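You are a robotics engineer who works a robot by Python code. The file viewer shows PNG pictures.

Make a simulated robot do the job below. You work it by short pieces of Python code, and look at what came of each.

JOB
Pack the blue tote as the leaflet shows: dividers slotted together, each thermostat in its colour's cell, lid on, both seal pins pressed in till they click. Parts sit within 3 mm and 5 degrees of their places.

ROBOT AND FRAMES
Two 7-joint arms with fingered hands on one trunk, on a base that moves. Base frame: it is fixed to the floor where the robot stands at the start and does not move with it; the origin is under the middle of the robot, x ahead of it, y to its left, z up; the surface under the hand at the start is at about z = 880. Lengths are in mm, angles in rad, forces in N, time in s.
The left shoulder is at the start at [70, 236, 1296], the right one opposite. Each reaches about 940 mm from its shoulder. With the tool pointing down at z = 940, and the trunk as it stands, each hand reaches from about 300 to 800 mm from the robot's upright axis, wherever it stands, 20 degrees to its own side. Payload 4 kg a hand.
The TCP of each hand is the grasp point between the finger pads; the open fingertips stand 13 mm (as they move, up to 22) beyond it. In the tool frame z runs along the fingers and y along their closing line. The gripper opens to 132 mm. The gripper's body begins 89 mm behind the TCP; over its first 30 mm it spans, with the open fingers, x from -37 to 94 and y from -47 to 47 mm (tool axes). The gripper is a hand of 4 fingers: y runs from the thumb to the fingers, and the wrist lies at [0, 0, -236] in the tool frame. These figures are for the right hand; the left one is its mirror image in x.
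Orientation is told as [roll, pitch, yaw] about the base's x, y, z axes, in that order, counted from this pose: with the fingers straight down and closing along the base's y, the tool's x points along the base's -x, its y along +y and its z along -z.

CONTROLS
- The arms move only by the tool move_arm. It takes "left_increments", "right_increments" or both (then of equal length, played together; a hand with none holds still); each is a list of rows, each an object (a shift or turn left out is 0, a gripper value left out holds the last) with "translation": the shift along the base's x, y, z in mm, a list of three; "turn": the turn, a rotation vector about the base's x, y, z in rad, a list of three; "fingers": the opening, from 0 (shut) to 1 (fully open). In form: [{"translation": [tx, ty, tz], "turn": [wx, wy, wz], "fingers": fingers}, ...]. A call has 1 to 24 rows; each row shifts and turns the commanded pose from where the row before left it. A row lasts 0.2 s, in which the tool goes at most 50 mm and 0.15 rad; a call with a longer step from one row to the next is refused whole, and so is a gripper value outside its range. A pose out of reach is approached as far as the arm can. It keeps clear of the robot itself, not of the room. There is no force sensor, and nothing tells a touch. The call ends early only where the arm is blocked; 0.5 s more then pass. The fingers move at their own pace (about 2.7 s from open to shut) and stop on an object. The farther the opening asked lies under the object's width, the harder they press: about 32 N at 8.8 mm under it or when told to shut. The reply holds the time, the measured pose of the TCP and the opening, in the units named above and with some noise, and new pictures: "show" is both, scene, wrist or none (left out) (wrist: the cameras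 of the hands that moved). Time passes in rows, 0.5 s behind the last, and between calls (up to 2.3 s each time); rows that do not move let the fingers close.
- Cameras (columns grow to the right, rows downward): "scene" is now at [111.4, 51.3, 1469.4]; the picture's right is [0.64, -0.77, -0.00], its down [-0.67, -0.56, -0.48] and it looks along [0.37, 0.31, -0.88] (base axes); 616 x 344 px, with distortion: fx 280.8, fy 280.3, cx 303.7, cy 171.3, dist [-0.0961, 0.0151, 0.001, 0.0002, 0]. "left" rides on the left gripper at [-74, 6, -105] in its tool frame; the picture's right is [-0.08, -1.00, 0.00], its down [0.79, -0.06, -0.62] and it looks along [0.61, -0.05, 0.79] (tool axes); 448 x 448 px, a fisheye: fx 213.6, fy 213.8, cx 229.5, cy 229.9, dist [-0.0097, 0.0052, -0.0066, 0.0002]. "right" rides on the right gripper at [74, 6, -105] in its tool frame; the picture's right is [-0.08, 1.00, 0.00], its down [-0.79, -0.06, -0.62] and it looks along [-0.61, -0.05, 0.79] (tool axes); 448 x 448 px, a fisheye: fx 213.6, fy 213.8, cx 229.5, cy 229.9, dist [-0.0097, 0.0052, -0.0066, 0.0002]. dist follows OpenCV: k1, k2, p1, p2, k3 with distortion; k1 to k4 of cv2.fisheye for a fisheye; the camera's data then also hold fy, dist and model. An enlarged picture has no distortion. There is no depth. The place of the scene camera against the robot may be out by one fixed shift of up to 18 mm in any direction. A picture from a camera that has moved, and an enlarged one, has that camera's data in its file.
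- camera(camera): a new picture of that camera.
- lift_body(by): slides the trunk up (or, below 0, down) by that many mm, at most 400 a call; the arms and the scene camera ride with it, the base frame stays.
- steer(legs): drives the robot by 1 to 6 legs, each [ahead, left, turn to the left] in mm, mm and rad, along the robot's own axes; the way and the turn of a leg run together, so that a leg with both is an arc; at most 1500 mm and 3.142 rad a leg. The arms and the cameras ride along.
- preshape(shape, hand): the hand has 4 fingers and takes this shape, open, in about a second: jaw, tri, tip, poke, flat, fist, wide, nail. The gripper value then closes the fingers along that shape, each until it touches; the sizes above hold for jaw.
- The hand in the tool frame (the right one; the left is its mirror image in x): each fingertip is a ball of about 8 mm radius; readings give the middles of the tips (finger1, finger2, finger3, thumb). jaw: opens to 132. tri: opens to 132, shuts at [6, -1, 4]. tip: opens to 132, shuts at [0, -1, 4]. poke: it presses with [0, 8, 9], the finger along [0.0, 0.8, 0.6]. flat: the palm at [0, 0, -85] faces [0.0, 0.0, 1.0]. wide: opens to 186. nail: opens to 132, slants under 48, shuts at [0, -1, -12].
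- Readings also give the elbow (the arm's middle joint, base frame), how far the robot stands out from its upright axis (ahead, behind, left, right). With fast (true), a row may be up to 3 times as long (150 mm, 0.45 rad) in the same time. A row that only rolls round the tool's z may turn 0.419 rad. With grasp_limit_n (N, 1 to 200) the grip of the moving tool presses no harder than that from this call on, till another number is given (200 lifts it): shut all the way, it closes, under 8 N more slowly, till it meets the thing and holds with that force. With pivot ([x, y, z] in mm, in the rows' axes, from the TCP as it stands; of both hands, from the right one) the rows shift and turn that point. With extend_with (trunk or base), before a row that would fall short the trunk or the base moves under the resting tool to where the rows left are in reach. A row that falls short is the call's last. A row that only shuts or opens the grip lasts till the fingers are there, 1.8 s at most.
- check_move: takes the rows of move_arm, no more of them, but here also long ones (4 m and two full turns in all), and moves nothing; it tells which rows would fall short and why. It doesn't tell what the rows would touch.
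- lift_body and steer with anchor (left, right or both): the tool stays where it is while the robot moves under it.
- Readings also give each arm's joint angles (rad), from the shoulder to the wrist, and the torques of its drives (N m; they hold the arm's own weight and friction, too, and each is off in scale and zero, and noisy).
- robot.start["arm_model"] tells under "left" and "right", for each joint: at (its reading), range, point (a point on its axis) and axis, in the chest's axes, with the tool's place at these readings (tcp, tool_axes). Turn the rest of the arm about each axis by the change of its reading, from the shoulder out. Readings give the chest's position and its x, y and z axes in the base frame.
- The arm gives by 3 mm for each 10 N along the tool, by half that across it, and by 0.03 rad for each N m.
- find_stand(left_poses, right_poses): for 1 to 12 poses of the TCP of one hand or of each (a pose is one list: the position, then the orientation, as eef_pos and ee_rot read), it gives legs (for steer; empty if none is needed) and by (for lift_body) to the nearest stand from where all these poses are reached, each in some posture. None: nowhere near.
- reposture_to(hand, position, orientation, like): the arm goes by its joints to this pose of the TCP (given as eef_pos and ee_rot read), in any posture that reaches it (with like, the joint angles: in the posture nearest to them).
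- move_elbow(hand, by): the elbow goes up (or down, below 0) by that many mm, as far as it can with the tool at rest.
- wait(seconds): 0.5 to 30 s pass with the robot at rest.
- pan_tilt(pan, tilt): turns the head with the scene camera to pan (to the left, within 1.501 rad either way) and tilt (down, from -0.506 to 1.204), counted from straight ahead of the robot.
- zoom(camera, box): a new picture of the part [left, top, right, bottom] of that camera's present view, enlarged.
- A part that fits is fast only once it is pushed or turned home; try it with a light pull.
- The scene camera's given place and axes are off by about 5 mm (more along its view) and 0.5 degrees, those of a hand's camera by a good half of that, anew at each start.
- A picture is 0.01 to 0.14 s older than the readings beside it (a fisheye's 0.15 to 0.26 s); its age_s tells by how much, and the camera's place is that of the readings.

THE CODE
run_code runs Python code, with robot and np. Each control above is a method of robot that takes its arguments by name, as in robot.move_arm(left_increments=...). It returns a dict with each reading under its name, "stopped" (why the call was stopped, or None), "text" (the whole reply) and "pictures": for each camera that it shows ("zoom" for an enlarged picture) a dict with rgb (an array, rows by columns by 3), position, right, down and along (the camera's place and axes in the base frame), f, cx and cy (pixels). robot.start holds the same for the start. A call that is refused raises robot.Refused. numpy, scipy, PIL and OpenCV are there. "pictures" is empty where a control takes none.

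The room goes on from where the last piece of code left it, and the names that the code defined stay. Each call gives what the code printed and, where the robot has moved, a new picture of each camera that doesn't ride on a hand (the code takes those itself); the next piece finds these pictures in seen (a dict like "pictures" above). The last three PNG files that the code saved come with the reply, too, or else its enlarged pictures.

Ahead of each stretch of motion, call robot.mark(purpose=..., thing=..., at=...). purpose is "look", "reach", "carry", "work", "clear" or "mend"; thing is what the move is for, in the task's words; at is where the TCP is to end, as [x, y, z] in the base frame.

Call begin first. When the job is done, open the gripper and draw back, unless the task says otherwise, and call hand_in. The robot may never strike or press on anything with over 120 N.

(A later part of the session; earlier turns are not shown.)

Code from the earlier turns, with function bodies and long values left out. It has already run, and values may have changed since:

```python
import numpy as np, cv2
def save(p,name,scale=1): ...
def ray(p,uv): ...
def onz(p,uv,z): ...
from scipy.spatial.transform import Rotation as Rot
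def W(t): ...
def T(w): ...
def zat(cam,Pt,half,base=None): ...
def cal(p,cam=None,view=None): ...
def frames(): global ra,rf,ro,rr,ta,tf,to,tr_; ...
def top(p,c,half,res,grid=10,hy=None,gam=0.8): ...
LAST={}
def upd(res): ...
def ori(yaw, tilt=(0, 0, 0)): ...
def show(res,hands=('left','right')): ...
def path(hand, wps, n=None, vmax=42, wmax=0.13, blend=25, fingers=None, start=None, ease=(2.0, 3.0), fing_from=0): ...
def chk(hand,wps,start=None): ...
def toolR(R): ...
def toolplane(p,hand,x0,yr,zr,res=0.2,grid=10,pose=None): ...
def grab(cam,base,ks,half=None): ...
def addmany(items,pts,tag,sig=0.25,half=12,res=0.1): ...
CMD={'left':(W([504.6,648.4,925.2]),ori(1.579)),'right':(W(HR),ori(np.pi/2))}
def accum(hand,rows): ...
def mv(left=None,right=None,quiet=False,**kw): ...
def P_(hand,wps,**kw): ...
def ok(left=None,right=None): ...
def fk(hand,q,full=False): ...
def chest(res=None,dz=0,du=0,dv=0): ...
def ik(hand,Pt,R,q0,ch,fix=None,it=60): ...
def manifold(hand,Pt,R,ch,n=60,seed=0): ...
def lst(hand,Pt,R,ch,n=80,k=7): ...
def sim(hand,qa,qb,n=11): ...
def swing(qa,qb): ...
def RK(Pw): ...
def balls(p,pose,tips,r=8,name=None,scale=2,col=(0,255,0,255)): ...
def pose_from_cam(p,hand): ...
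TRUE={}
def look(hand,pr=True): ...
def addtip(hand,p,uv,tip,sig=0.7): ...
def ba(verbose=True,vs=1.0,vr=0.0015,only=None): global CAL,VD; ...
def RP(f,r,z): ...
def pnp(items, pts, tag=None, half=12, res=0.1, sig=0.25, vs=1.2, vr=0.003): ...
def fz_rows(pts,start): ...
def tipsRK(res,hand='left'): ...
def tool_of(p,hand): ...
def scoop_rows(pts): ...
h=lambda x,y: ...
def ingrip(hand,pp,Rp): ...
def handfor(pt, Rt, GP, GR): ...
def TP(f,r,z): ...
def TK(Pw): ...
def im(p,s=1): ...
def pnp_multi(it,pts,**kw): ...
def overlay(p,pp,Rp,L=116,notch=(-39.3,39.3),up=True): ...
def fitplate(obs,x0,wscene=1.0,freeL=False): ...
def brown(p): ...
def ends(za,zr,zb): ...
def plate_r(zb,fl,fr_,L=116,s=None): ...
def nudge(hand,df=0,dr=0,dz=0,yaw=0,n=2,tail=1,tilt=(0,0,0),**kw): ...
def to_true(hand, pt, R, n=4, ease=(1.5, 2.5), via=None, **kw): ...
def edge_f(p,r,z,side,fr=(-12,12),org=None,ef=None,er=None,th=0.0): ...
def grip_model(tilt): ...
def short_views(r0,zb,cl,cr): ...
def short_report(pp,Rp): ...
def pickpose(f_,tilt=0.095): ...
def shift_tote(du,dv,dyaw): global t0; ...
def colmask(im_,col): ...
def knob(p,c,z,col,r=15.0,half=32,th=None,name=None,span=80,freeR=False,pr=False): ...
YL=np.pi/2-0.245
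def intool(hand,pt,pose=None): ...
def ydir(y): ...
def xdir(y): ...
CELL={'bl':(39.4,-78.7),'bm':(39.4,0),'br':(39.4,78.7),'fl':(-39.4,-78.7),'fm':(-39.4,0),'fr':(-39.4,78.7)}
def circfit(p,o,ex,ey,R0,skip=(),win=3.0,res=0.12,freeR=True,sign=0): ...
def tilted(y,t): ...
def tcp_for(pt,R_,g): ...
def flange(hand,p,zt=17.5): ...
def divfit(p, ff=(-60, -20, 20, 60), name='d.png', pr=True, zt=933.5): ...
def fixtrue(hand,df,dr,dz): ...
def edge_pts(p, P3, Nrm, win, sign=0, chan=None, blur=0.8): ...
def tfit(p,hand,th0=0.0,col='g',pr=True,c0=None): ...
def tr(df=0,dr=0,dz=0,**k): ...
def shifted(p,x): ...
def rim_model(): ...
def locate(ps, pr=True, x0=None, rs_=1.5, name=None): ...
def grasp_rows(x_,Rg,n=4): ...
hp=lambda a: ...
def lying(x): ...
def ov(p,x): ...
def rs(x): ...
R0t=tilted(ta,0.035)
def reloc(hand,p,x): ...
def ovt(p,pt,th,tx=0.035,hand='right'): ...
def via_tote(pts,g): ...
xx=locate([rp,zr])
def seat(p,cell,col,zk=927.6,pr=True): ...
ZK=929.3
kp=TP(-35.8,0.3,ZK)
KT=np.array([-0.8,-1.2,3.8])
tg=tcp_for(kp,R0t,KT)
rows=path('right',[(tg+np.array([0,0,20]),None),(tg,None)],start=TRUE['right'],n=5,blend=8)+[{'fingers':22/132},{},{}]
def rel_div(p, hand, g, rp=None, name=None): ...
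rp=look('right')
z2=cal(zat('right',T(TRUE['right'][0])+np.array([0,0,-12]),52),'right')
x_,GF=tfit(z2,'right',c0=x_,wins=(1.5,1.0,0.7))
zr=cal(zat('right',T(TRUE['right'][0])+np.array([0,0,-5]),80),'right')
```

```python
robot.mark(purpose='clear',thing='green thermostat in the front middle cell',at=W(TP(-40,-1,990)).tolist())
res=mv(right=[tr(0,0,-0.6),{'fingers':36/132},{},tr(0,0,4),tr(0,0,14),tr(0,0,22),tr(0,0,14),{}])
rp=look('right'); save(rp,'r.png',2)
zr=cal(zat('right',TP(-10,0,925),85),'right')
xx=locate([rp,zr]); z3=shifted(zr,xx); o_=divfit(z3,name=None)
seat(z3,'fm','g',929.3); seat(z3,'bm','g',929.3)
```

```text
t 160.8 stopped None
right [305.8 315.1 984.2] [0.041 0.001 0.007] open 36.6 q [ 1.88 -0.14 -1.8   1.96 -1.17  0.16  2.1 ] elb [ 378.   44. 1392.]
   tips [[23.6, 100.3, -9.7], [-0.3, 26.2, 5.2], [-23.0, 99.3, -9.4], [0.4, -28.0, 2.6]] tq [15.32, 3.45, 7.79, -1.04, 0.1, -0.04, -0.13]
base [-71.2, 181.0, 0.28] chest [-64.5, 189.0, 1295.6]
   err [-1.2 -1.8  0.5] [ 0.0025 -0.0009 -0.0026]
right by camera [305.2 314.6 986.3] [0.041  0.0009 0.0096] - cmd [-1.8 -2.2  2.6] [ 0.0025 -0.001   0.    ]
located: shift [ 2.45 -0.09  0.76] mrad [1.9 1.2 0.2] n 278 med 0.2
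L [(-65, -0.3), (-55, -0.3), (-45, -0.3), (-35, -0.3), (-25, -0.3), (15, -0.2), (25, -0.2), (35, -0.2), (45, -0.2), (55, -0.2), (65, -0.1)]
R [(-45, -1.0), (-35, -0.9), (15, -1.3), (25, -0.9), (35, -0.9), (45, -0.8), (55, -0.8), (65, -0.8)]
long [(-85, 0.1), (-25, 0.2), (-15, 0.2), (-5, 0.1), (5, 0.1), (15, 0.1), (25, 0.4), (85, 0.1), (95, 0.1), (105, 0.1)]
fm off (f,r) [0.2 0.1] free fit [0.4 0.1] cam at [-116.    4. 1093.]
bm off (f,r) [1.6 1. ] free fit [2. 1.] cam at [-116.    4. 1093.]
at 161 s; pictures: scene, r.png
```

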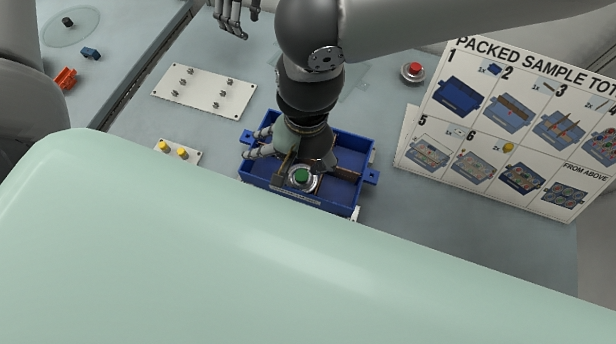

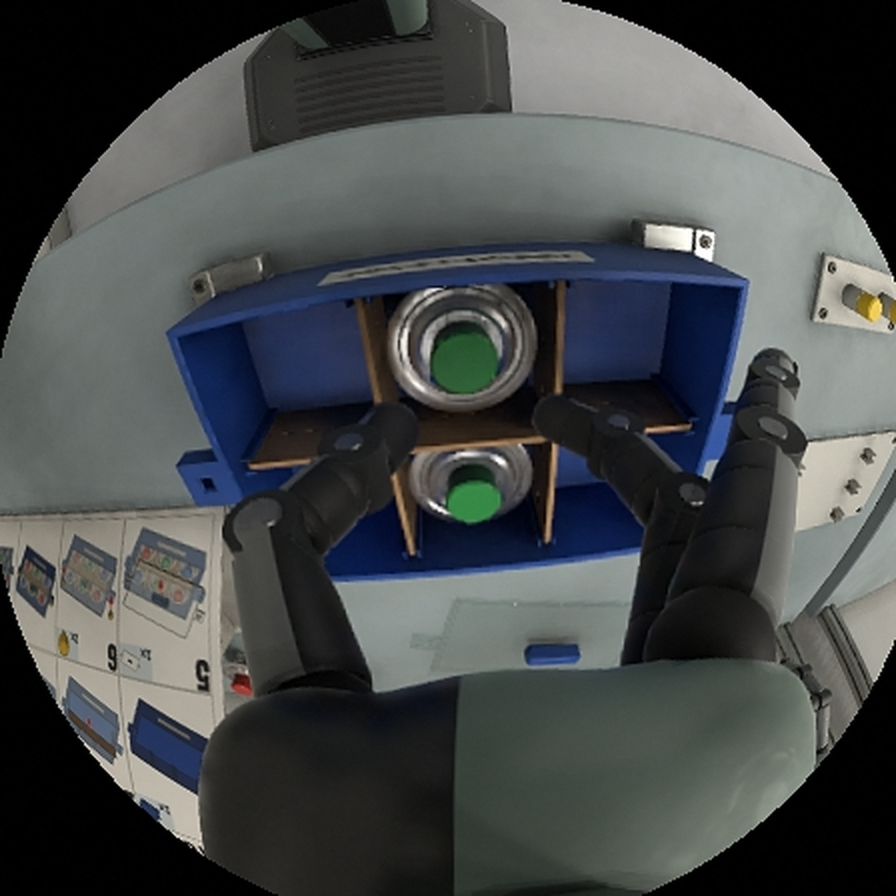

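```python
for q in ((360,48),(360,30),(300,45),(420,35)):
    print(q,[T(onz(rp,hp(q),z_)).round(0).tolist() for z_ in (150,250,350)])
def best(hand,Pt,R,ch,n=50):
    m=[t for t in manifold(hand,Pt,R,ch,n) if t[0][1]<np.pi/2+0.3]
    if not m: return None
    return max(m,key=lambda t:t[1])
def forearm_clear(hand,q,ch):
    p,M,pts,axs=fk(hand,q,True); P=np.array([T(ch[0]+ch[1]@a) for a in pts]); out=[]
    for a,b in ((3,4),(4,5),(5,6)):
        S=P[a]+np.linspace(0,1,30)[:,None]*(P[b]-P[a]); E=np.c_[np.full(30,572.),np.clip(S[:,1],-292,138),np.full(30,1143.)]
        out.append(np.linalg.norm(S-E,axis=1).min())
    return np.round(out,0),P[4].round(0)
for du,dz in ((0,0),(60,0),(60,60)):
    ch=chest(du=du,dz=dz); print('--- du',du,'dz',dz)
    for Pt,yw in (((690,140,928),-45),((678,27,928),0),((680,-85,928),180),((680,-195,928),180),((680,-195,1000),180),((660,250,1000),180),((680,140,1000),180)):
        b=best('right',Pt,tilted(np.radians(yw),0.04),ch)
        print(Pt,yw,None if b is None else (b[0].round(2).tolist(),round(b[1],2),b[2].round(0).tolist(),forearm_clear('right',b[0],ch)))
```

```text
(360, 48) [[-102.0, 173.0, 150.0], [-66.0, 187.0, 250.0], [-31.0, 202.0, 350.0]]
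(360, 30) [[-149.0, 176.0, 150.0], [-109.0, 190.0, 250.0], [-69.0, 204.0, 350.0]]
(300, 45) [[-144.0, 48.0, 150.0], [-104.0, 76.0, 250.0], [-64.0, 103.0, 350.0]]
(420, 35) [[-115.0, 295.0, 150.0], [-78.0, 297.0, 250.0], [-42.0, 298.0, 350.0]]
--- du 0 dz 0
(690, 140, 928) -45 ([1.15, -0.15, -0.04, 0.46, -1.12, -1.58, 0.49], np.float64(0.25), [383.0, 15.0, 1182.0], (array([ 25.,  90., 112.]), array([ 661.,   58., 1161.])))
(678, 27, 928) 0 ([1.63, 0.15, -2.07, 0.72, -1.25, 0.43, 0.63], np.float64(0.22), [405.0, -64.0, 1300.0], (array([112., 108., 106.]), array([ 659.,   41., 1236.])))
(680, -85, 928) 180 ([1.73, 0.26, -2.4, 0.84, -1.06, 0.59, -2.47], np.float64(0.16), [398.0, -107.0, 1327.0], (array([108., 107., 108.]), array([ 653.,  -39., 1228.])))
(680, -195, 928) 180 ([1.09, 0.15, -0.12, 0.54, 1.2, -1.72, 0.3], np.float64(0.27), [376.0, -87.0, 1164.0], (array([ 11.,  85., 108.]), array([ 657., -112., 1149.])))
(680, -195, 1000) 180 ([1.83, 0.36, -2.5, 0.72, -1.16, 0.73, -2.74], np.float64(0.07), [384.0, -144.0, 1355.0], (array([165., 143., 115.]), array([ 659., -135., 1293.])))
(660, 250, 1000) 180 ([1.04, -0.38, -0.32, 0.79, 0.18, -1.89, 1.89], np.float64(0.02), [347.0, 101.0, 1160.0], (array([ 95., 121., 153.]), array([ 589.,  235., 1212.])))
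(680, 140, 1000) 180 ([1.71, -0.27, -2.47, 0.42, -1.28, 0.87, -2.39], np.float64(0.1), [387.0, 73.0, 1317.0], (array([152., 143., 115.]), array([ 639.,  195., 1285.])))
--- du 60 dz 0
(690, 140, 928) -45 ([1.68, 0.09, -2.03, 1.04, -1.18, 0.31, 1.78], np.float64(0.28), [465.0, -42.0, 1319.0], (array([122., 113., 112.]), array([ 661.,  144., 1239.])))
(678, 27, 928) 0 ([1.82, 0.31, -2.28, 1.28, -0.98, 0.42, 1.01], np.float64(0.29), [450.0, -123.0, 1360.0], (array([121., 107., 106.]), array([ 651.,   32., 1236.])))
(680, -85, 928) 180 ([1.81, 0.47, -2.28, 1.25, -1.09, 0.36, -2.35], np.float64(0.29), [433.0, -174.0, 1353.0], (array([124., 110., 108.]), array([ 660.,  -53., 1237.])))
(680, -195, 928) 180 ([1.82, -0.1, 2.32, 1.2, 0.92, 0.5, -1.18], np.float64(0.25), [460.0, -28.0, 1361.0], (array([116., 106., 108.]), array([ 645., -197., 1234.])))
(680, -195, 1000) 180 ([1.94, 0.62, -2.31, 1.17, -1.22, 0.43, -2.62], np.float64(0.24), [401.0, -222.0, 1382.0], (array([182., 143., 115.]), array([ 664., -154., 1306.])))
(660, 250, 1000) 180 ([1.85, -0.25, -2.18, 0.89, -1.22, 0.61, -1.98], np.float64(0.15), [440.0, 73.0, 1368.0], (array([194., 177., 153.]), array([ 619.,  280., 1300.])))
(680, 140, 1000) 180 ([1.87, 0.03, -2.16, 1.1, -1.22, 0.5, -2.07], np.float64(0.25), [455.0, -21.0, 1381.0], (array([178., 143., 115.]), array([ 647.,  171., 1304.])))
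--- du 60 dz 60
(690, 140, 928) -45 ([1.58, 0.05, -2.1, 0.96, -1.09, 0.3, 1.77], np.float64(0.38), [466.0, -29.0, 1344.0], (array([127., 113., 112.]), array([ 662.,  144., 1239.])))
(678, 27, 928) 0 ([1.69, 0.3, -2.26, 1.2, -0.95, 0.35, 0.97], np.float64(0.31), [457.0, -116.0, 1374.0], (array([126., 108., 106.]), array([ 656.,   30., 1238.])))
(680, -85, 928) 180 ([1.57, 0.5, -2.0, 1.11, -1.2, 0.15, -2.49], np.float64(0.27), [436.0, -179.0, 1342.0], (array([130., 110., 108.]), array([ 673.,  -63., 1241.])))
(680, -195, 928) 180 ([1.59, 0.62, -2.1, 1.01, -1.15, 0.25, -2.7], np.float64(0.31), [416.0, -218.0, 1346.0], (array([127., 110., 108.]), array([ 672., -165., 1240.])))
(680, -195, 1000) 180 ([1.85, 0.61, -2.36, 1.16, -1.09, 0.41, -2.57], np.float64(0.21), [410.0, -218.0, 1415.0], (array([186., 143., 115.]), array([ 663., -156., 1307.])))
(660, 250, 1000) 180 ([1.74, -0.27, -2.23, 0.86, -1.14, 0.56, -1.95], np.float64(0.13), [444.0, 77.0, 1392.0], (array([202., 177., 153.]), array([ 621.,  278., 1302.])))
(680, 140, 1000) 180 ([1.77, 0.01, -2.21, 1.07, -1.13, 0.45, -2.05], np.float64(0.34), [462.0, -16.0, 1407.0], (array([182., 143., 115.]), array([ 649.,  168., 1306.])))
at 161 s; pictures: none, as the robot has not moved
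```

```python
def pose6(Pt,R): return list(W(np.array(Pt,float)))+list(R.as_euler('xyz'))
def standinfo(poses):
    r_=robot.find_stand(right_poses=poses); print({k:v for k,v in r_.items() if k not in ('pictures',)})
standinfo([pose6((690,140,928),tilted(-np.pi/4,0.04)),pose6((660,250,1000),tilted(np.pi,0.04)),pose6((690,-195,928),tilted(np.pi,0.04)),pose6((700,220,1000),tilted(np.pi,0.04))])
standinfo([pose6((790,140,928),tilted(-np.pi/4,0.04)),pose6((790,-195,928),tilted(np.pi,0.04))])
print(robot.start.get('stands out'), robot.start.get('robot x, y, heading'))
print(robot.start['text'][:1500])
```

```text
{'stopped': None, 'text': 'legs: [[150.0, 0.0, 0.0]]\nby: 0.0', 'legs': [[150.0, 0.0, 0.0]], 'by': 0.0}
{'stopped': None, 'text': 'legs: [[225.0, 0.0, 0.0]]\nby: 0.0', 'legs': [[225.0, 0.0, 0.0]], 'by': 0.0}
[454.0, 288.0, 572.0, 296.0] [-0.2, -0.2, -0.003]
clock: 0.0
left_eef_pos: [333.0, 417.6, 1214.0]
left_ee_rot: [-0.001, 0.002, 0.001]
left_opening: 131.8
left_shape: jaw
left_fingertips: [[-23.1, 74.2, 4.8], [0.2, 73.8, 4.9], [23.6, 73.9, 5.1], [-0.4, -76.2, 4.5]]
left_joint angles: [0.257, 2.334, 0.049, 2.225, -1.316, 0.782, -2.466]
left_joint torques: [5.56, 9.45, 5.06, -6.03, -0.11, 0.13, 0.06]
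left_elbow: [37.0, 484.9, 1533.8]
right_eef_pos: [403.8, 73.2, 1200.0]
right_ee_rot: [-0.001, 0.0, 0.001]
right_opening: 132.2
right_shape: jaw
right_fingertips: [[23.5, 74.3, 4.3], [-0.5, 74.1, 5.1], [-23.0, 73.6, 5.1], [0.5, -74.5, 4.2]]
right_joint angles: [2.379, 0.031, -1.778, 1.758, -1.218, 0.757, 1.778]
right_joint torques: [14.77, 6.98, 6.1, -4.65, 0.04, -0.04, -0.15]
right_elbow: [313.7, -216.5, 1543.5]
trunk travel left (down, up): [-775.0, 165.0]
robot x, y, heading: [-0.2, -0.2, -0.003]
stands out: [454.0, 288.0, 572.0, 296.0]
chest position: [2.1, 2.9, 1295.8]
chest axes: [[1.0, 0.0, -0.0023], [0.0, 1.0, -0.0018], [0.0023, 0.0018, 1.0]]
head pan, tilt: [0.698, 1.066]
at 161 s; pictures: scene
```

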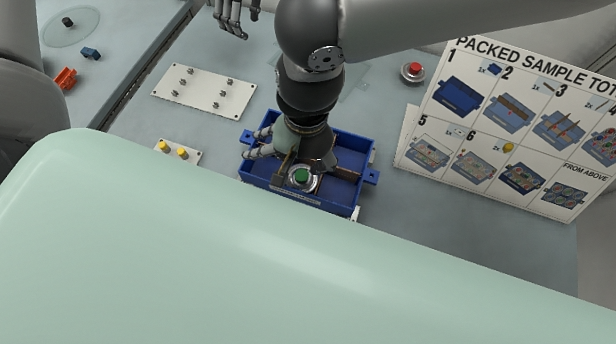

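```python
sh=np.array([-55,0,0.]); D=np.radians
def seq(lst_): return [(np.array(p,float)+sh,tilted(D(y),0.04)) for p,y in lst_]
print('BL',chk('right',seq([(TP(0,0,1000),0),((600,230,1000),-45),((690,140,965),-45),((690,140,928),-45),((680,150,1000),-45),((600,240,1000),-45),(TP(39,-79,1000),-45),(TP(39,-79,933),-45)])))
print('FL',chk('right',seq([(TP(0,0,1000),0),((620,230,1000),-45),((685,150,1000),-45),((685,-195,1000),-45),((685,-195,928),-45),((685,-195,1000),-45),((685,150,1000),-45),((600,240,1000),-30),(TP(-39,-79,1000),45),(TP(-39,-79,933),45)])))
print('FR',chk('right',seq([(TP(-39,-79,1000),45),((500,330,1000),120),((660,260,1000),185),((690,150,1000),195),((680,27,965),200),((680,27,928),200),((690,150,1000),195),((660,260,1000),185),((500,290,1000),160),(TP(-39,79,1000),135),(TP(-39,79,933),135)])))
print('BR',chk('right',seq([(TP(-39,-79,1000),45),((500,330,1000),120),((660,260,1000),185),((690,150,1000),195),((685,-85,965),200),((685,-85,928),200),((690,150,1000),200),((660,260,1000),200),((500,290,1000),215),(TP(39,79,1000),225),(TP(39,79,933),225)])))
```

```text
BL every row is in reach
FL every row is in reach
FR every row is in reach
BR every row is in reach
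at 161 s; pictures: scene
```

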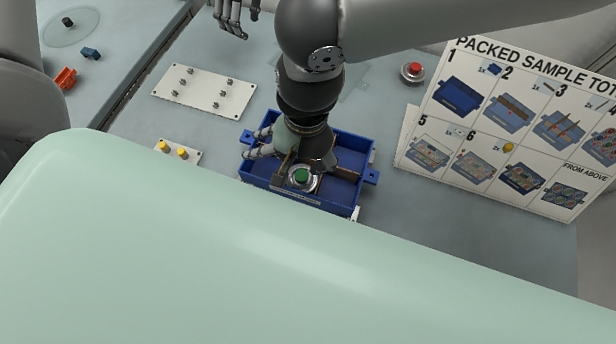

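```python
def steer_(legs,**kw):
    b0=np.array(LAST['res']['robot x, y, heading']); r_=upd(robot.steer(legs=legs,**kw)); b1=np.array(r_['robot x, y, heading']); Rz=Rot.from_euler('z',b1[2]-b0[2])
    for h in ('left','right'):
        p_,R_=CMD[h]; CMD[h]=(np.r_[b1[:2],0]+Rz.apply(p_-np.r_[b0[:2],0]),Rz*R_)
    show(r_); return r_
robot.mark(purpose='reach',thing='first red thermostat',at=W((690,140,928)).tolist())
res=steer_([[55,0,0]])
sp=res['pictures']['scene']; save(sp,'s.png',2)
rp=look('right'); xx=locate([rp]); 
zs=cal(zat('scene',(690,140,915),60),'scene',view='nowscene'); r1=knob(zs,[690,140],925.5,'r',half=40,pr=True,r=14.5,span=60); knob.img.save('k.png')
```

```text
t 162.4 stopped None
left [ 650.1  561.7 1010.9] [ 0.003 -0.     1.328] open 43.9 q [ 1.97  0.72 -2.19  1.37 -1.28  0.36 -1.21] elb [ 376.  642. 1385.]
   tips [[-23.1, 30.7, 5.0], [0.3, 31.3, 6.8], [23.2, 31.3, 5.5], [-0.8, -31.5, 4.2]] tq [20.94, -4.17, 7.21, -3.33, -0.18, 0.09, 0.05]
right [362.5 313.5 983.3] [0.038 0.004 0.01 ] open 36.6 q [ 1.88 -0.15 -1.8   1.96 -1.17  0.16  2.1 ] elb [ 438.   45. 1391.]
   tips [[23.8, 103.1, -13.0], [-0.3, 26.2, 5.2], [-23.0, 99.3, -9.4], [0.4, -28.0, 2.6]] tq [15.73, 3.58, 8.39, -0.73, 0.02, -0.16, -0.15]
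base [-13.7, 199.4, 0.283] chest [-9.1, 204.1, 1295.5]
right by camera [363.7 313.4 985.4] [0.0392 0.0061 0.0085] - cmd [-3.3 -6.2  1.7] [ 0.0007  0.0042 -0.004 ]
located: shift [1.22 0.78 0.04] mrad [-0.3 -4.1  3.7] n 176 med 0.22
knob scene [697.1 143.2 925.5] r 14.5 n 50 med res 0.05
at 162 s; pictures: scene, s.png, k.png
```

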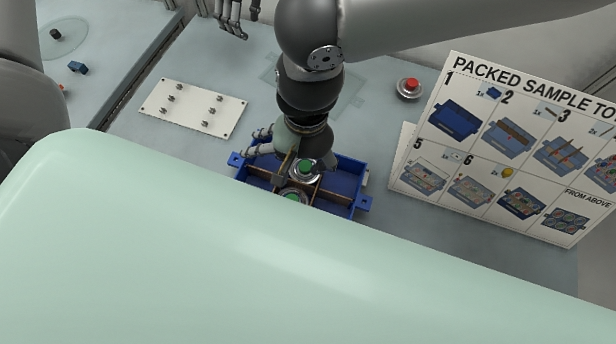

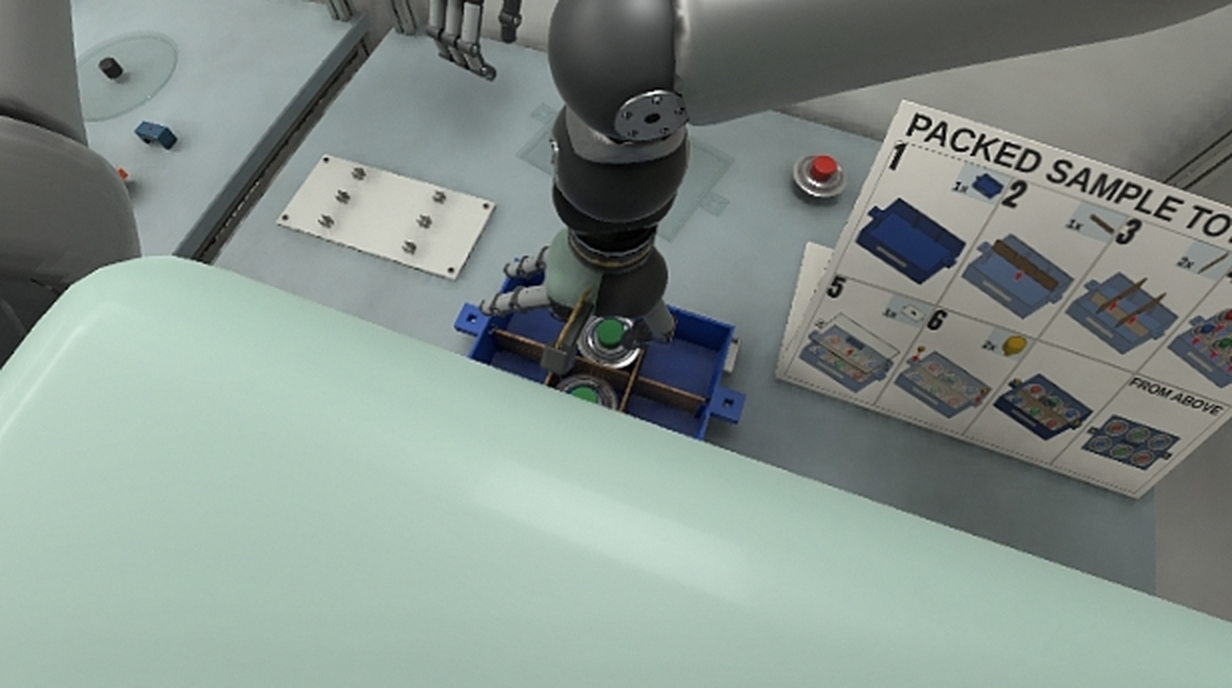

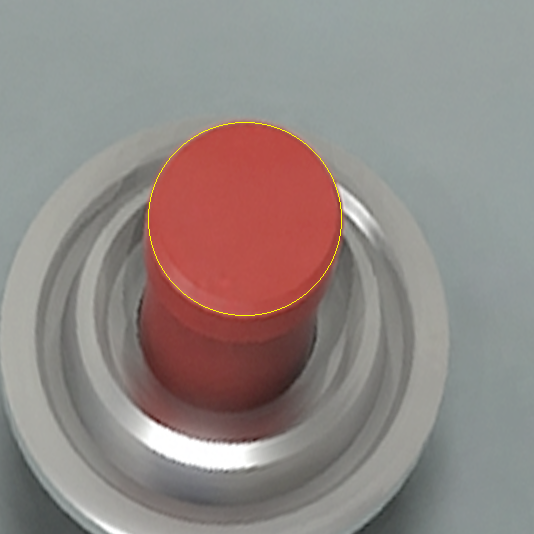

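```python
TL=0.04
CMD['right']=(TRUE['right'][0]-W([0.5,-2,2]),tilted(ta,0.035)); CMD['left']=(LAST['left'][0].copy(),ori(YL))
Rq=tilted(-np.pi/4+ta,TL)
rows=P_('right',[((500,295,1003),tilted(-0.45,TL)),((635,255,1003),Rq)],blend=50,vmax=46,fingers=46/132)+[{}]
print(len(rows)); assert ok(right=rows)
res=mv(right=rows)
rp=look('right'); save(rp,'r.png',2)
zr=cal(zat('right',(650,20,930),170),'right'); save(zr,'c.png',2)
```

```text
10
t 164.8 stopped None
right [ 633.   255.3 1003.4] [ 0.043  0.008 -0.774] open 46.1 q [ 1.84 -0.07 -1.97  1.17 -1.24  0.39  2.04] elb [ 449.   14. 1375.]
   tips [[23.8, 103.1, -13.0], [-0.1, 31.5, 5.0], [-23.0, 99.3, -9.4], [0.2, -31.7, 2.7]] tq [22.57, 3.3, 7.15, -2.47, 0.21, -0.1, -0.13]
base [-14.0, 199.4, 0.283] chest [-10.4, 204.8, 1295.1]
   err [-2.   0.3  0.4] [ 0.0077  0.0036 -0.0024]
right by camera [ 632.7  254.7 1005.6] [ 0.0438  0.0062 -0.7742] - cmd [-2.3 -0.3  2.6] [ 0.007   0.0017 -0.0026]
at 165 s; pictures: scene, r.png, c.png
```

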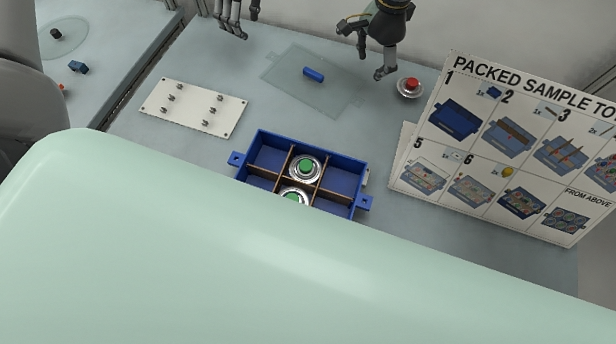

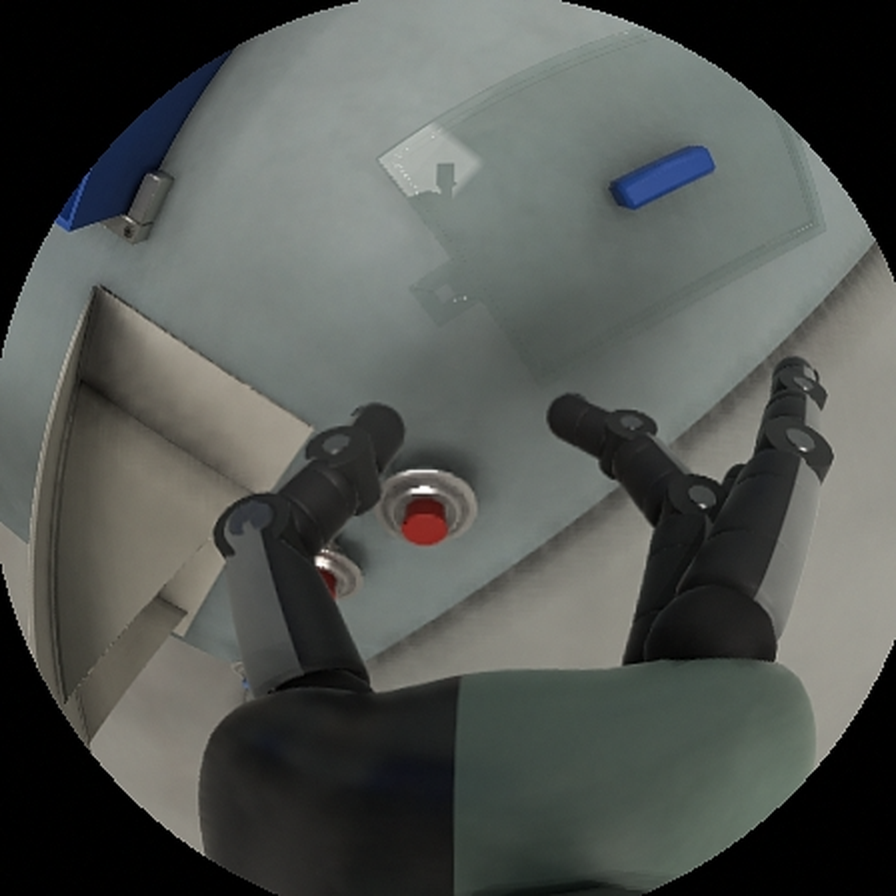

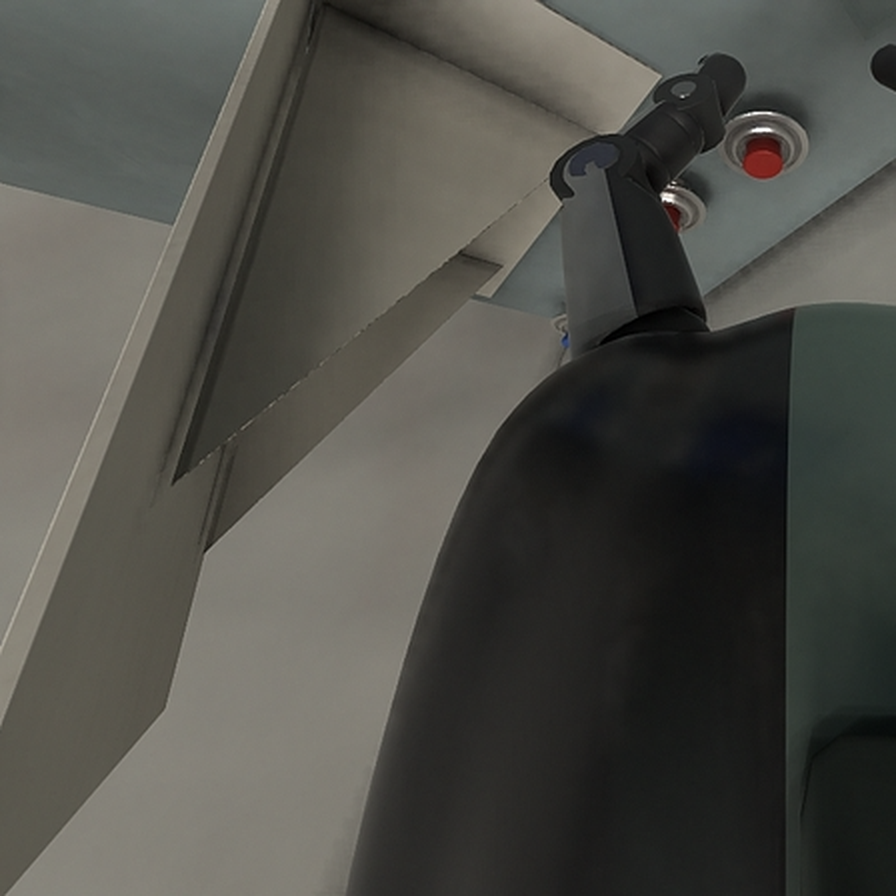

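```python
for nm,q,z_ in (('plate back-left',(660,72),881),('gusset1 foot',(598,135),881),('gusset1 front',(328,5),881),('gusset2 foot',(503,266),881),('plate back right',(490,298),881),('blue knob',(567,342),918),('red2',(668,216),922),('wall',(800,235),880)):
    print(nm,T(onz(zr,hp(q),z_)).round(0))
d_=T(ray(zr,hp((175,485)))); o=T(zr['position']); v1=T(onz(zr,hp((598,135)),881))[1]; print('gusset top',(o+d_*(v1-o[1])/d_[1]).round(0))
z2=cal(zat('right',(697,143,915),50),'right'); r1=knob(z2,[697,143],925.5,'r',half=32,pr=True,r=14.5,span=60); knob.img.save('k.png')
LIDV=[cal(zat('right',(620,270,885),70),'right'),cal(zat('right',(650,390,895),70),'right'),rp]
save(LIDV[0],'a.png',2); save(LIDV[1],'b.png',2)
```

```text
plate back-left [607. 137. 881.]
gusset1 foot [599.  52. 881.]
gusset1 front [428.  53. 881.]
gusset2 foot [ 601. -197.  881.]
plate back right [ 611. -280.  881.]
blue knob [ 708. -251.  918.]
red2 [676.  46. 922.]
wall [826.  46. 880.]
gusset top [ 540.   52. 1084.]
knob right [697.5 144.5 925.5] r 14.5 n 50 med res 0.1
at 165 s; pictures: k.png, a.png, b.png
```

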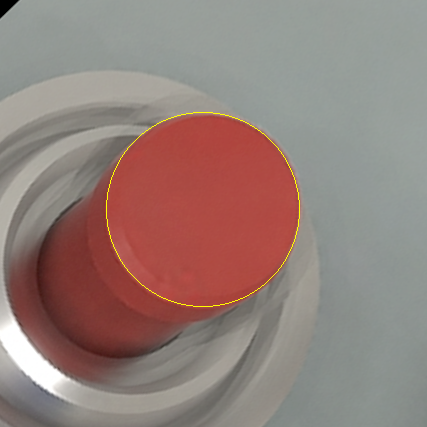

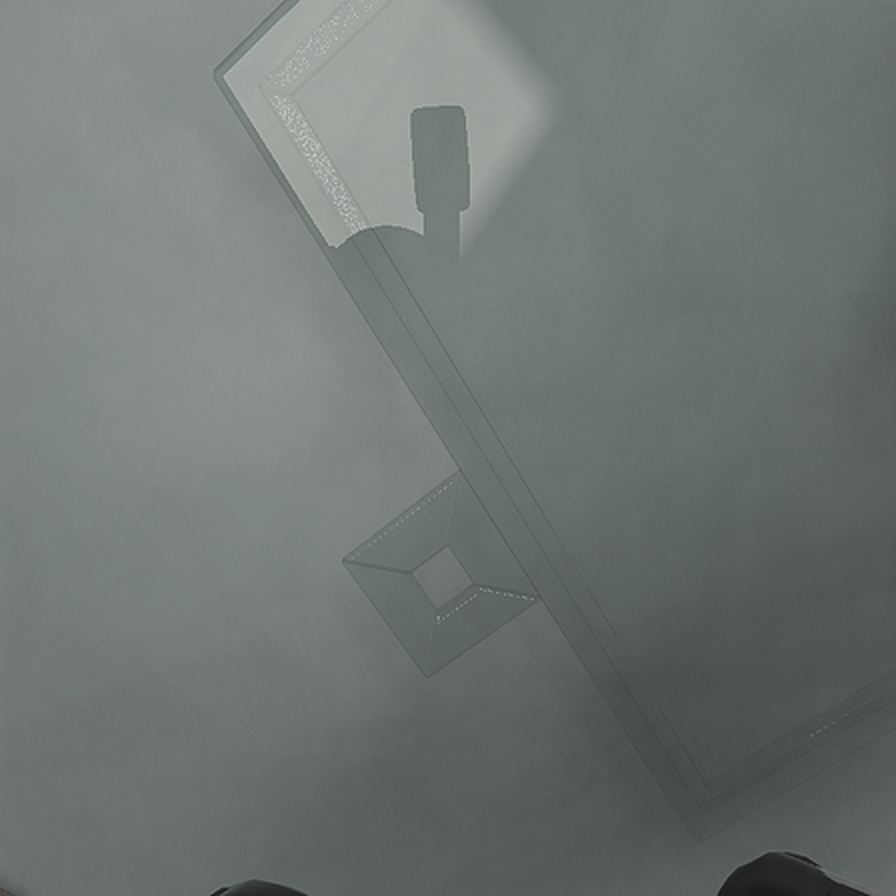

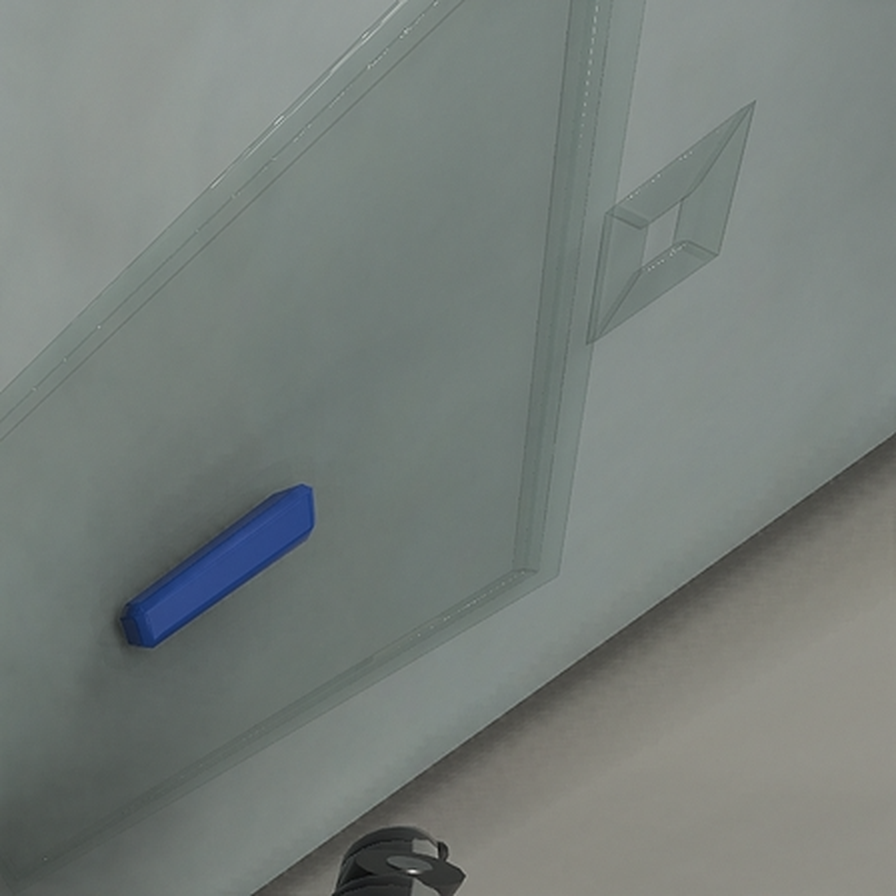

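```python
rows=P_('right',[((688,212,990),Rq),((r1[0]+2,r1[1]+1.5,952),Rq)],blend=30,vmax=36)+[{},{}]
print(len(rows)); assert ok(right=rows)
res=mv(right=rows)
rp=look('right'); save(rp,'r.png',2)
zr=cal(zat('right',(r1[0],r1[1],917),50),'right')
k0=intool('right',knob(zr,r1,925,'r',r=14.5,pr=True))
x_,g_=tfit(zr,'right',col='r',c0=[k0[0],k0[1],k0[2],TL,0],wins=(1.5,1.0,0.7)); tfit.img.save('k.png')
```

```text
8
t 166.5 stopped None
right [698.5 144.9 952.3] [ 0.043  0.008 -0.774] open 46.1 q [ 1.75  0.06 -2.12  1.04 -1.14  0.42  1.8 ] elb [ 458.  -32. 1345.]
   tips [[23.8, 103.1, -13.0], [-0.1, 31.5, 5.0], [-23.0, 99.3, -9.4], [0.1, -33.0, 2.4]] tq [24.52, 1.62, 6.08, -2.92, 0.05, 0.03, -0.18]
base [-14.0, 199.4, 0.283] chest [-10.3, 205.3, 1296.8]
   err [-1.  -1.1  0.3] [ 0.0077  0.0036 -0.0024]
right by camera [699.3 145.7 953.8] [ 0.0439  0.0049 -0.7729] - cmd [-0.3 -0.2  1.8] [ 0.0062  0.0008 -0.0013]
knob right [699.1 143.7 925. ] r 14.5 n 50 med res 0.05
knob edge in tool [-1.94 -2.82 29.36] tilt about x,y deg [ 2.4 -0.4] flange in tool [-2.07 -3.62 47.95] res 0.07
at 167 s; pictures: scene, r.png, k.png
```

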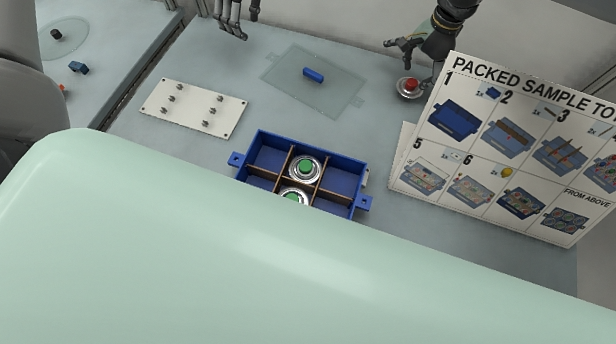

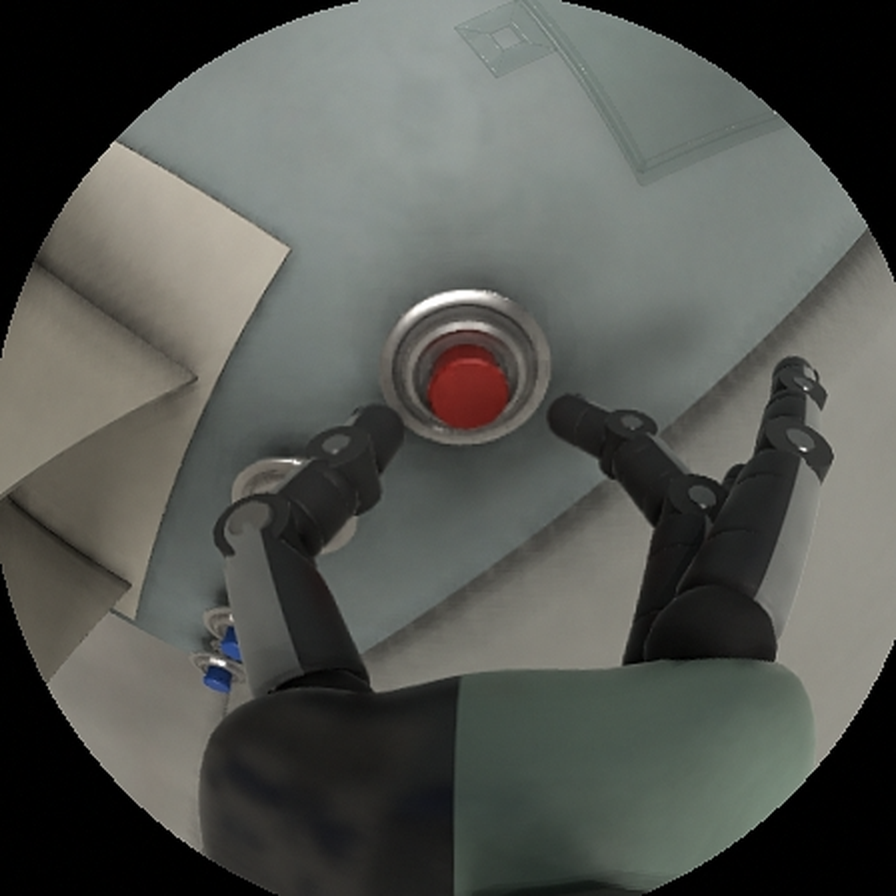

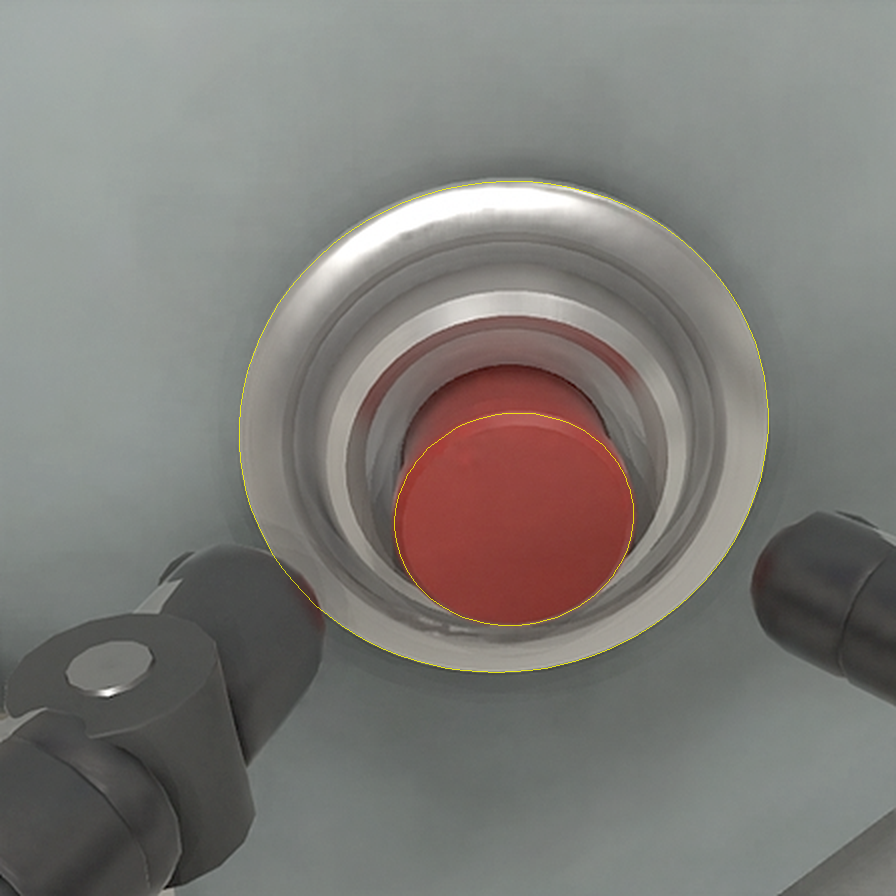

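```python
KT=np.array([-0.6,-1.1,3.0])
def to_knob(x_,n=4,extra=(0,0,0),**kw):
    pos,R_=TRUE['right']; M=toolR(R_); d=M@(x_[:3]-KT)+W(np.array(extra,float))
    w_={4:[0.25,0.4,0.25,0.1],2:[0.6,0.4],1:[1.0]}[n]; lat=np.r_[d[:2],0]; rows=[]
    for i,a in enumerate(w_):
        b={4:[0.6,0.4,0,0],2:[0.6,0.4],1:[1.0]}[n][i]; rows.append(dict(translation=(lat*b+np.array([0,0,d[2]*a])).tolist(),**kw))
    print('shift',T(d).round(1)); return rows
def hold(col,c0,wins=(2,1.2,0.7)):
    global rp,x_,GF
    rp=look('right'); z2=cal(zat('right',T(TRUE['right'][0]+toolR(TRUE['right'][1])@(np.array(c0[:3])+[0,0,10])),50),'right')
    x_,GF=tfit(z2,'right',col=col,c0=c0,wins=wins); tfit.img.save('k.png')
res=mv(right=to_knob(x_,fingers=39/132)+[{},{}])
hold('r',[-0.6,-1.1,3,TL,0],wins=(3,1.2,0.7))
```

```text
shift [  0.5  -1.2 -26.4]
t 168.1 stopped None
right [699.7 144.1 926.5] [ 0.045  0.005 -0.774] open 38.4 q [ 1.7   0.06 -2.13  1.01 -1.11  0.39  1.79] elb [ 458.  -27. 1326.]
   tips [[22.9, 98.8, -9.0], [-1.2, 27.1, 5.7], [-23.4, 102.9, -12.1], [0.0, -29.0, 4.1]] tq [24.46, 1.64, 5.95, -2.47, 0.09, -0.02, -0.13]
base [-14.0, 199.4, 0.283] chest [-10.3, 205.3, 1296.8]
   err [-0.3 -0.7  0.9] [ 0.0071  0.0001 -0.0024]
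right by camera [699.2 143.1 927.9] [ 0.0436  0.0047 -0.7735] - cmd [-0.8 -1.7  2.3] [ 0.0058  0.0009 -0.0019]
knob edge in tool [-0.05 -1.36  3.49] tilt about x,y deg [ 2.6 -0.3] flange in tool [-0.15 -2.19 22.07] res 0.07
at 168 s; pictures: scene, k.png
```

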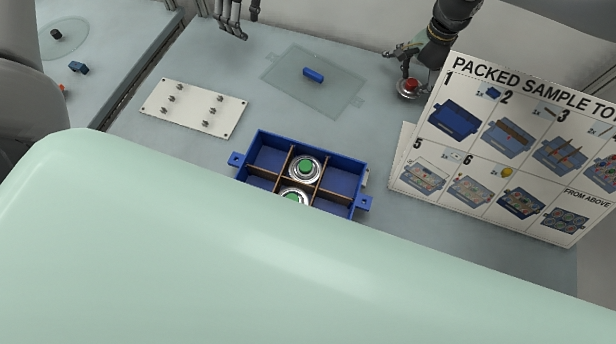

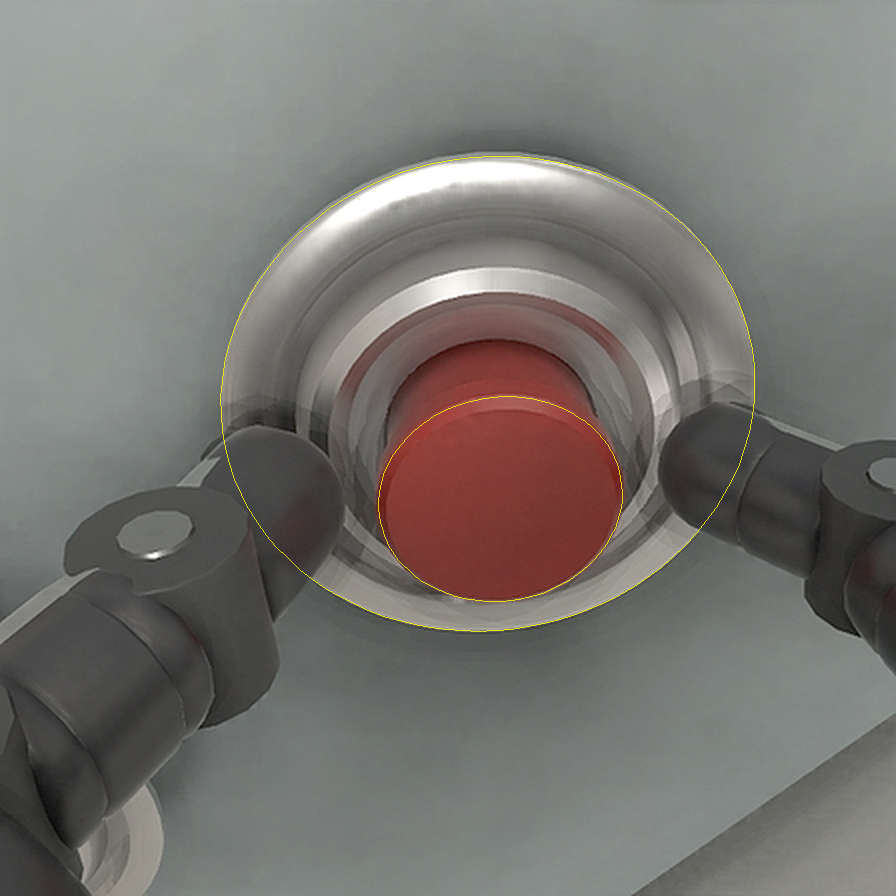

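```python
res=mv(right=[tr(0,0,-0.7,fingers=22/132),{'fingers':22/132},{},{},{},{},{}],grasp_limit_n=8)
hold('r',x_)
```

```text
t 170.3 stopped None
right [698.9 143.7 925.2] [ 0.044  0.007 -0.773] open 26.5 q [ 1.7   0.05 -2.13  1.   -1.11  0.39  1.79] elb [ 459.  -28. 1326.]
   tips [[22.8, 88.3, -0.7], [0.2, 18.5, 5.0], [-22.4, 79.8, 3.2], [0.2, -23.1, 3.5]] tq [24.08, 1.06, 5.75, -2.59, 0.06, -0.02, -0.14]
base [-14.0, 199.4, 0.283] chest [-10.3, 205.3, 1296.8]
   err [-1.  -1.   0.3] [ 0.0077  0.0022 -0.0014]
right by camera [701.2 143.8 926.6] [ 0.0443  0.0039 -0.7727] - cmd [ 1.2 -0.9  1.7] [ 0.0058 -0.0002 -0.0011]
knob edge in tool [-0.03 -1.49  2.92] tilt about x,y deg [ 2.5 -0.3] flange in tool [-0.12 -2.32 21.5 ] res 0.08
at 170 s; pictures: scene, k.png
```

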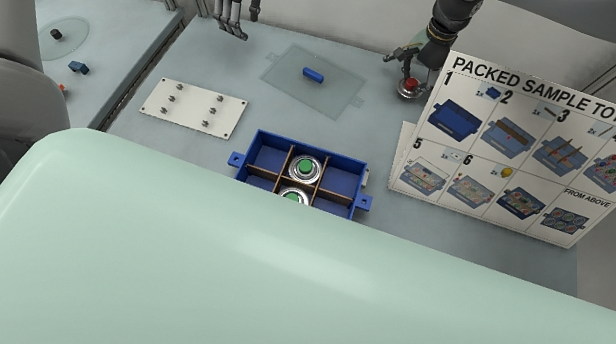

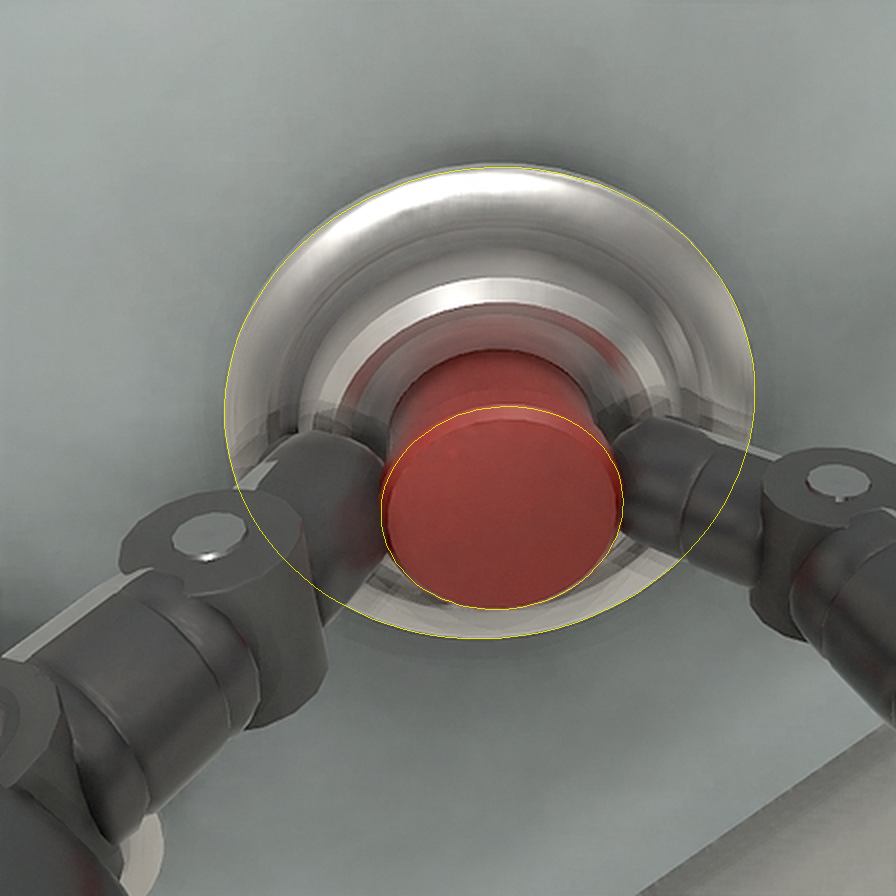

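```python
OFFR=np.array([1.0,-2.0,3.0])
def lift_check(col):
    x0=x_.copy(); mv(right=[tr(0,0,3),tr(0,0,6),tr(0,0,6)]); hold(col,x0)
    good=np.linalg.norm(x_[:3]-x0[:3])<1.5 and abs(x_[4]-x0[4])<0.06; print('held',good); return good
robot.mark(purpose='carry',thing='red thermostat to the back left cell',at=W(TP(39.4,-78.7,933)).tolist())
if lift_check('r'):
    hov=tcp_for(TP(*CELL['bl'],956),Rq,GF)-OFFR; print(hov)
    rows=P_('right',[((699,156,972),None),((682,222,998),None),((590,280,1004),None),(hov+np.array([10,-6,27]),None),(hov,None)],blend=[18,40,60,16],vmax=42)+[{},{}]
    print(len(rows)); assert ok(right=rows)
    res=mv(right=rows)
    hold('r',x_)
    zr=cal(zat('right',T(TRUE['right'][0])+np.array([0,0,-30]),100),'right'); save(rp,'r.png',2)
    k,dv,q_=rel_div(zr,'right',GF,rp,name='d.png')
```

```text
t 171.3 stopped None
right [698.2 142.6 940.1] [ 0.043  0.004 -0.774] open 26.4 q [ 1.73  0.06 -2.11  1.02 -1.13  0.4   1.79] elb [ 462.  -33. 1336.]
   tips [[23.1, 89.9, -1.4], [0.2, 18.5, 5.0], [-22.2, 78.1, 3.9], [0.2, -23.1, 3.5]] tq [24.25, 1.04, 6.06, -2.98, 0.07, 0.04, -0.18]
base [-14.0, 199.4, 0.283] chest [-10.3, 205.2, 1296.8]
   err [-1.8 -2.1  0.2] [ 0.0049  0.0008 -0.0024]
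right by camera [698.8 141.  942.1] [ 0.0447  0.0033 -0.773 ] - cmd [-1.2 -3.8  2.2] [ 0.0057 -0.0009 -0.0014]
knob edge in tool [-0.1  -1.61  3.14] tilt about x,y deg [ 2.3 -0.3] flange in tool [-0.19 -2.37 21.73] res 0.08
held True
[387.1553017  396.40217637 974.80499646]
15
t 174.5 stopped None
right [386.8 396.9 974.7] [ 0.043  0.004 -0.774] open 25.6 q [ 1.83 -0.36 -1.79  1.61 -1.23  0.18  2.75] elb [ 418.  108. 1366.]
   tips [[23.5, 80.9, 2.1], [0.7, 20.1, 4.9], [-23.3, 77.6, 5.2], [-0.2, -22.2, 2.6]] tq [15.48, 5.1, 8.63, -1.17, 0.11, -0.08, -0.2]
base [-14.0, 199.4, 0.283] chest [-9.9, 206.1, 1296.4]
   err [-0.3  0.4 -0.1] [ 0.0049  0.0008 -0.0024]
right by camera [386.6 395.6 976.9] [ 0.0453  0.0037 -0.7723] - cmd [-0.5 -0.8  2.1] [ 0.0064 -0.0011 -0.0007]
knob edge in tool [ 0.02 -0.9   3.22] tilt about x,y deg [ 3.5 -0.2] flange in tool [-0.04 -2.03 21.78] res 0.07
located: shift [ 1.31  0.28 -0.11] mrad [ -2.4 -10.5  -0.6] n 342 med 0.24
tcp in tote [ 41.2 -81.  977.5] true-cmd [ 1.9 -0.9  2.7]
dividers L,R,long [-6.8    nan -0.12] point [ 40.7 -80.3 955.6]
at 175 s; pictures: scene, k.png, r.png, d.png
```

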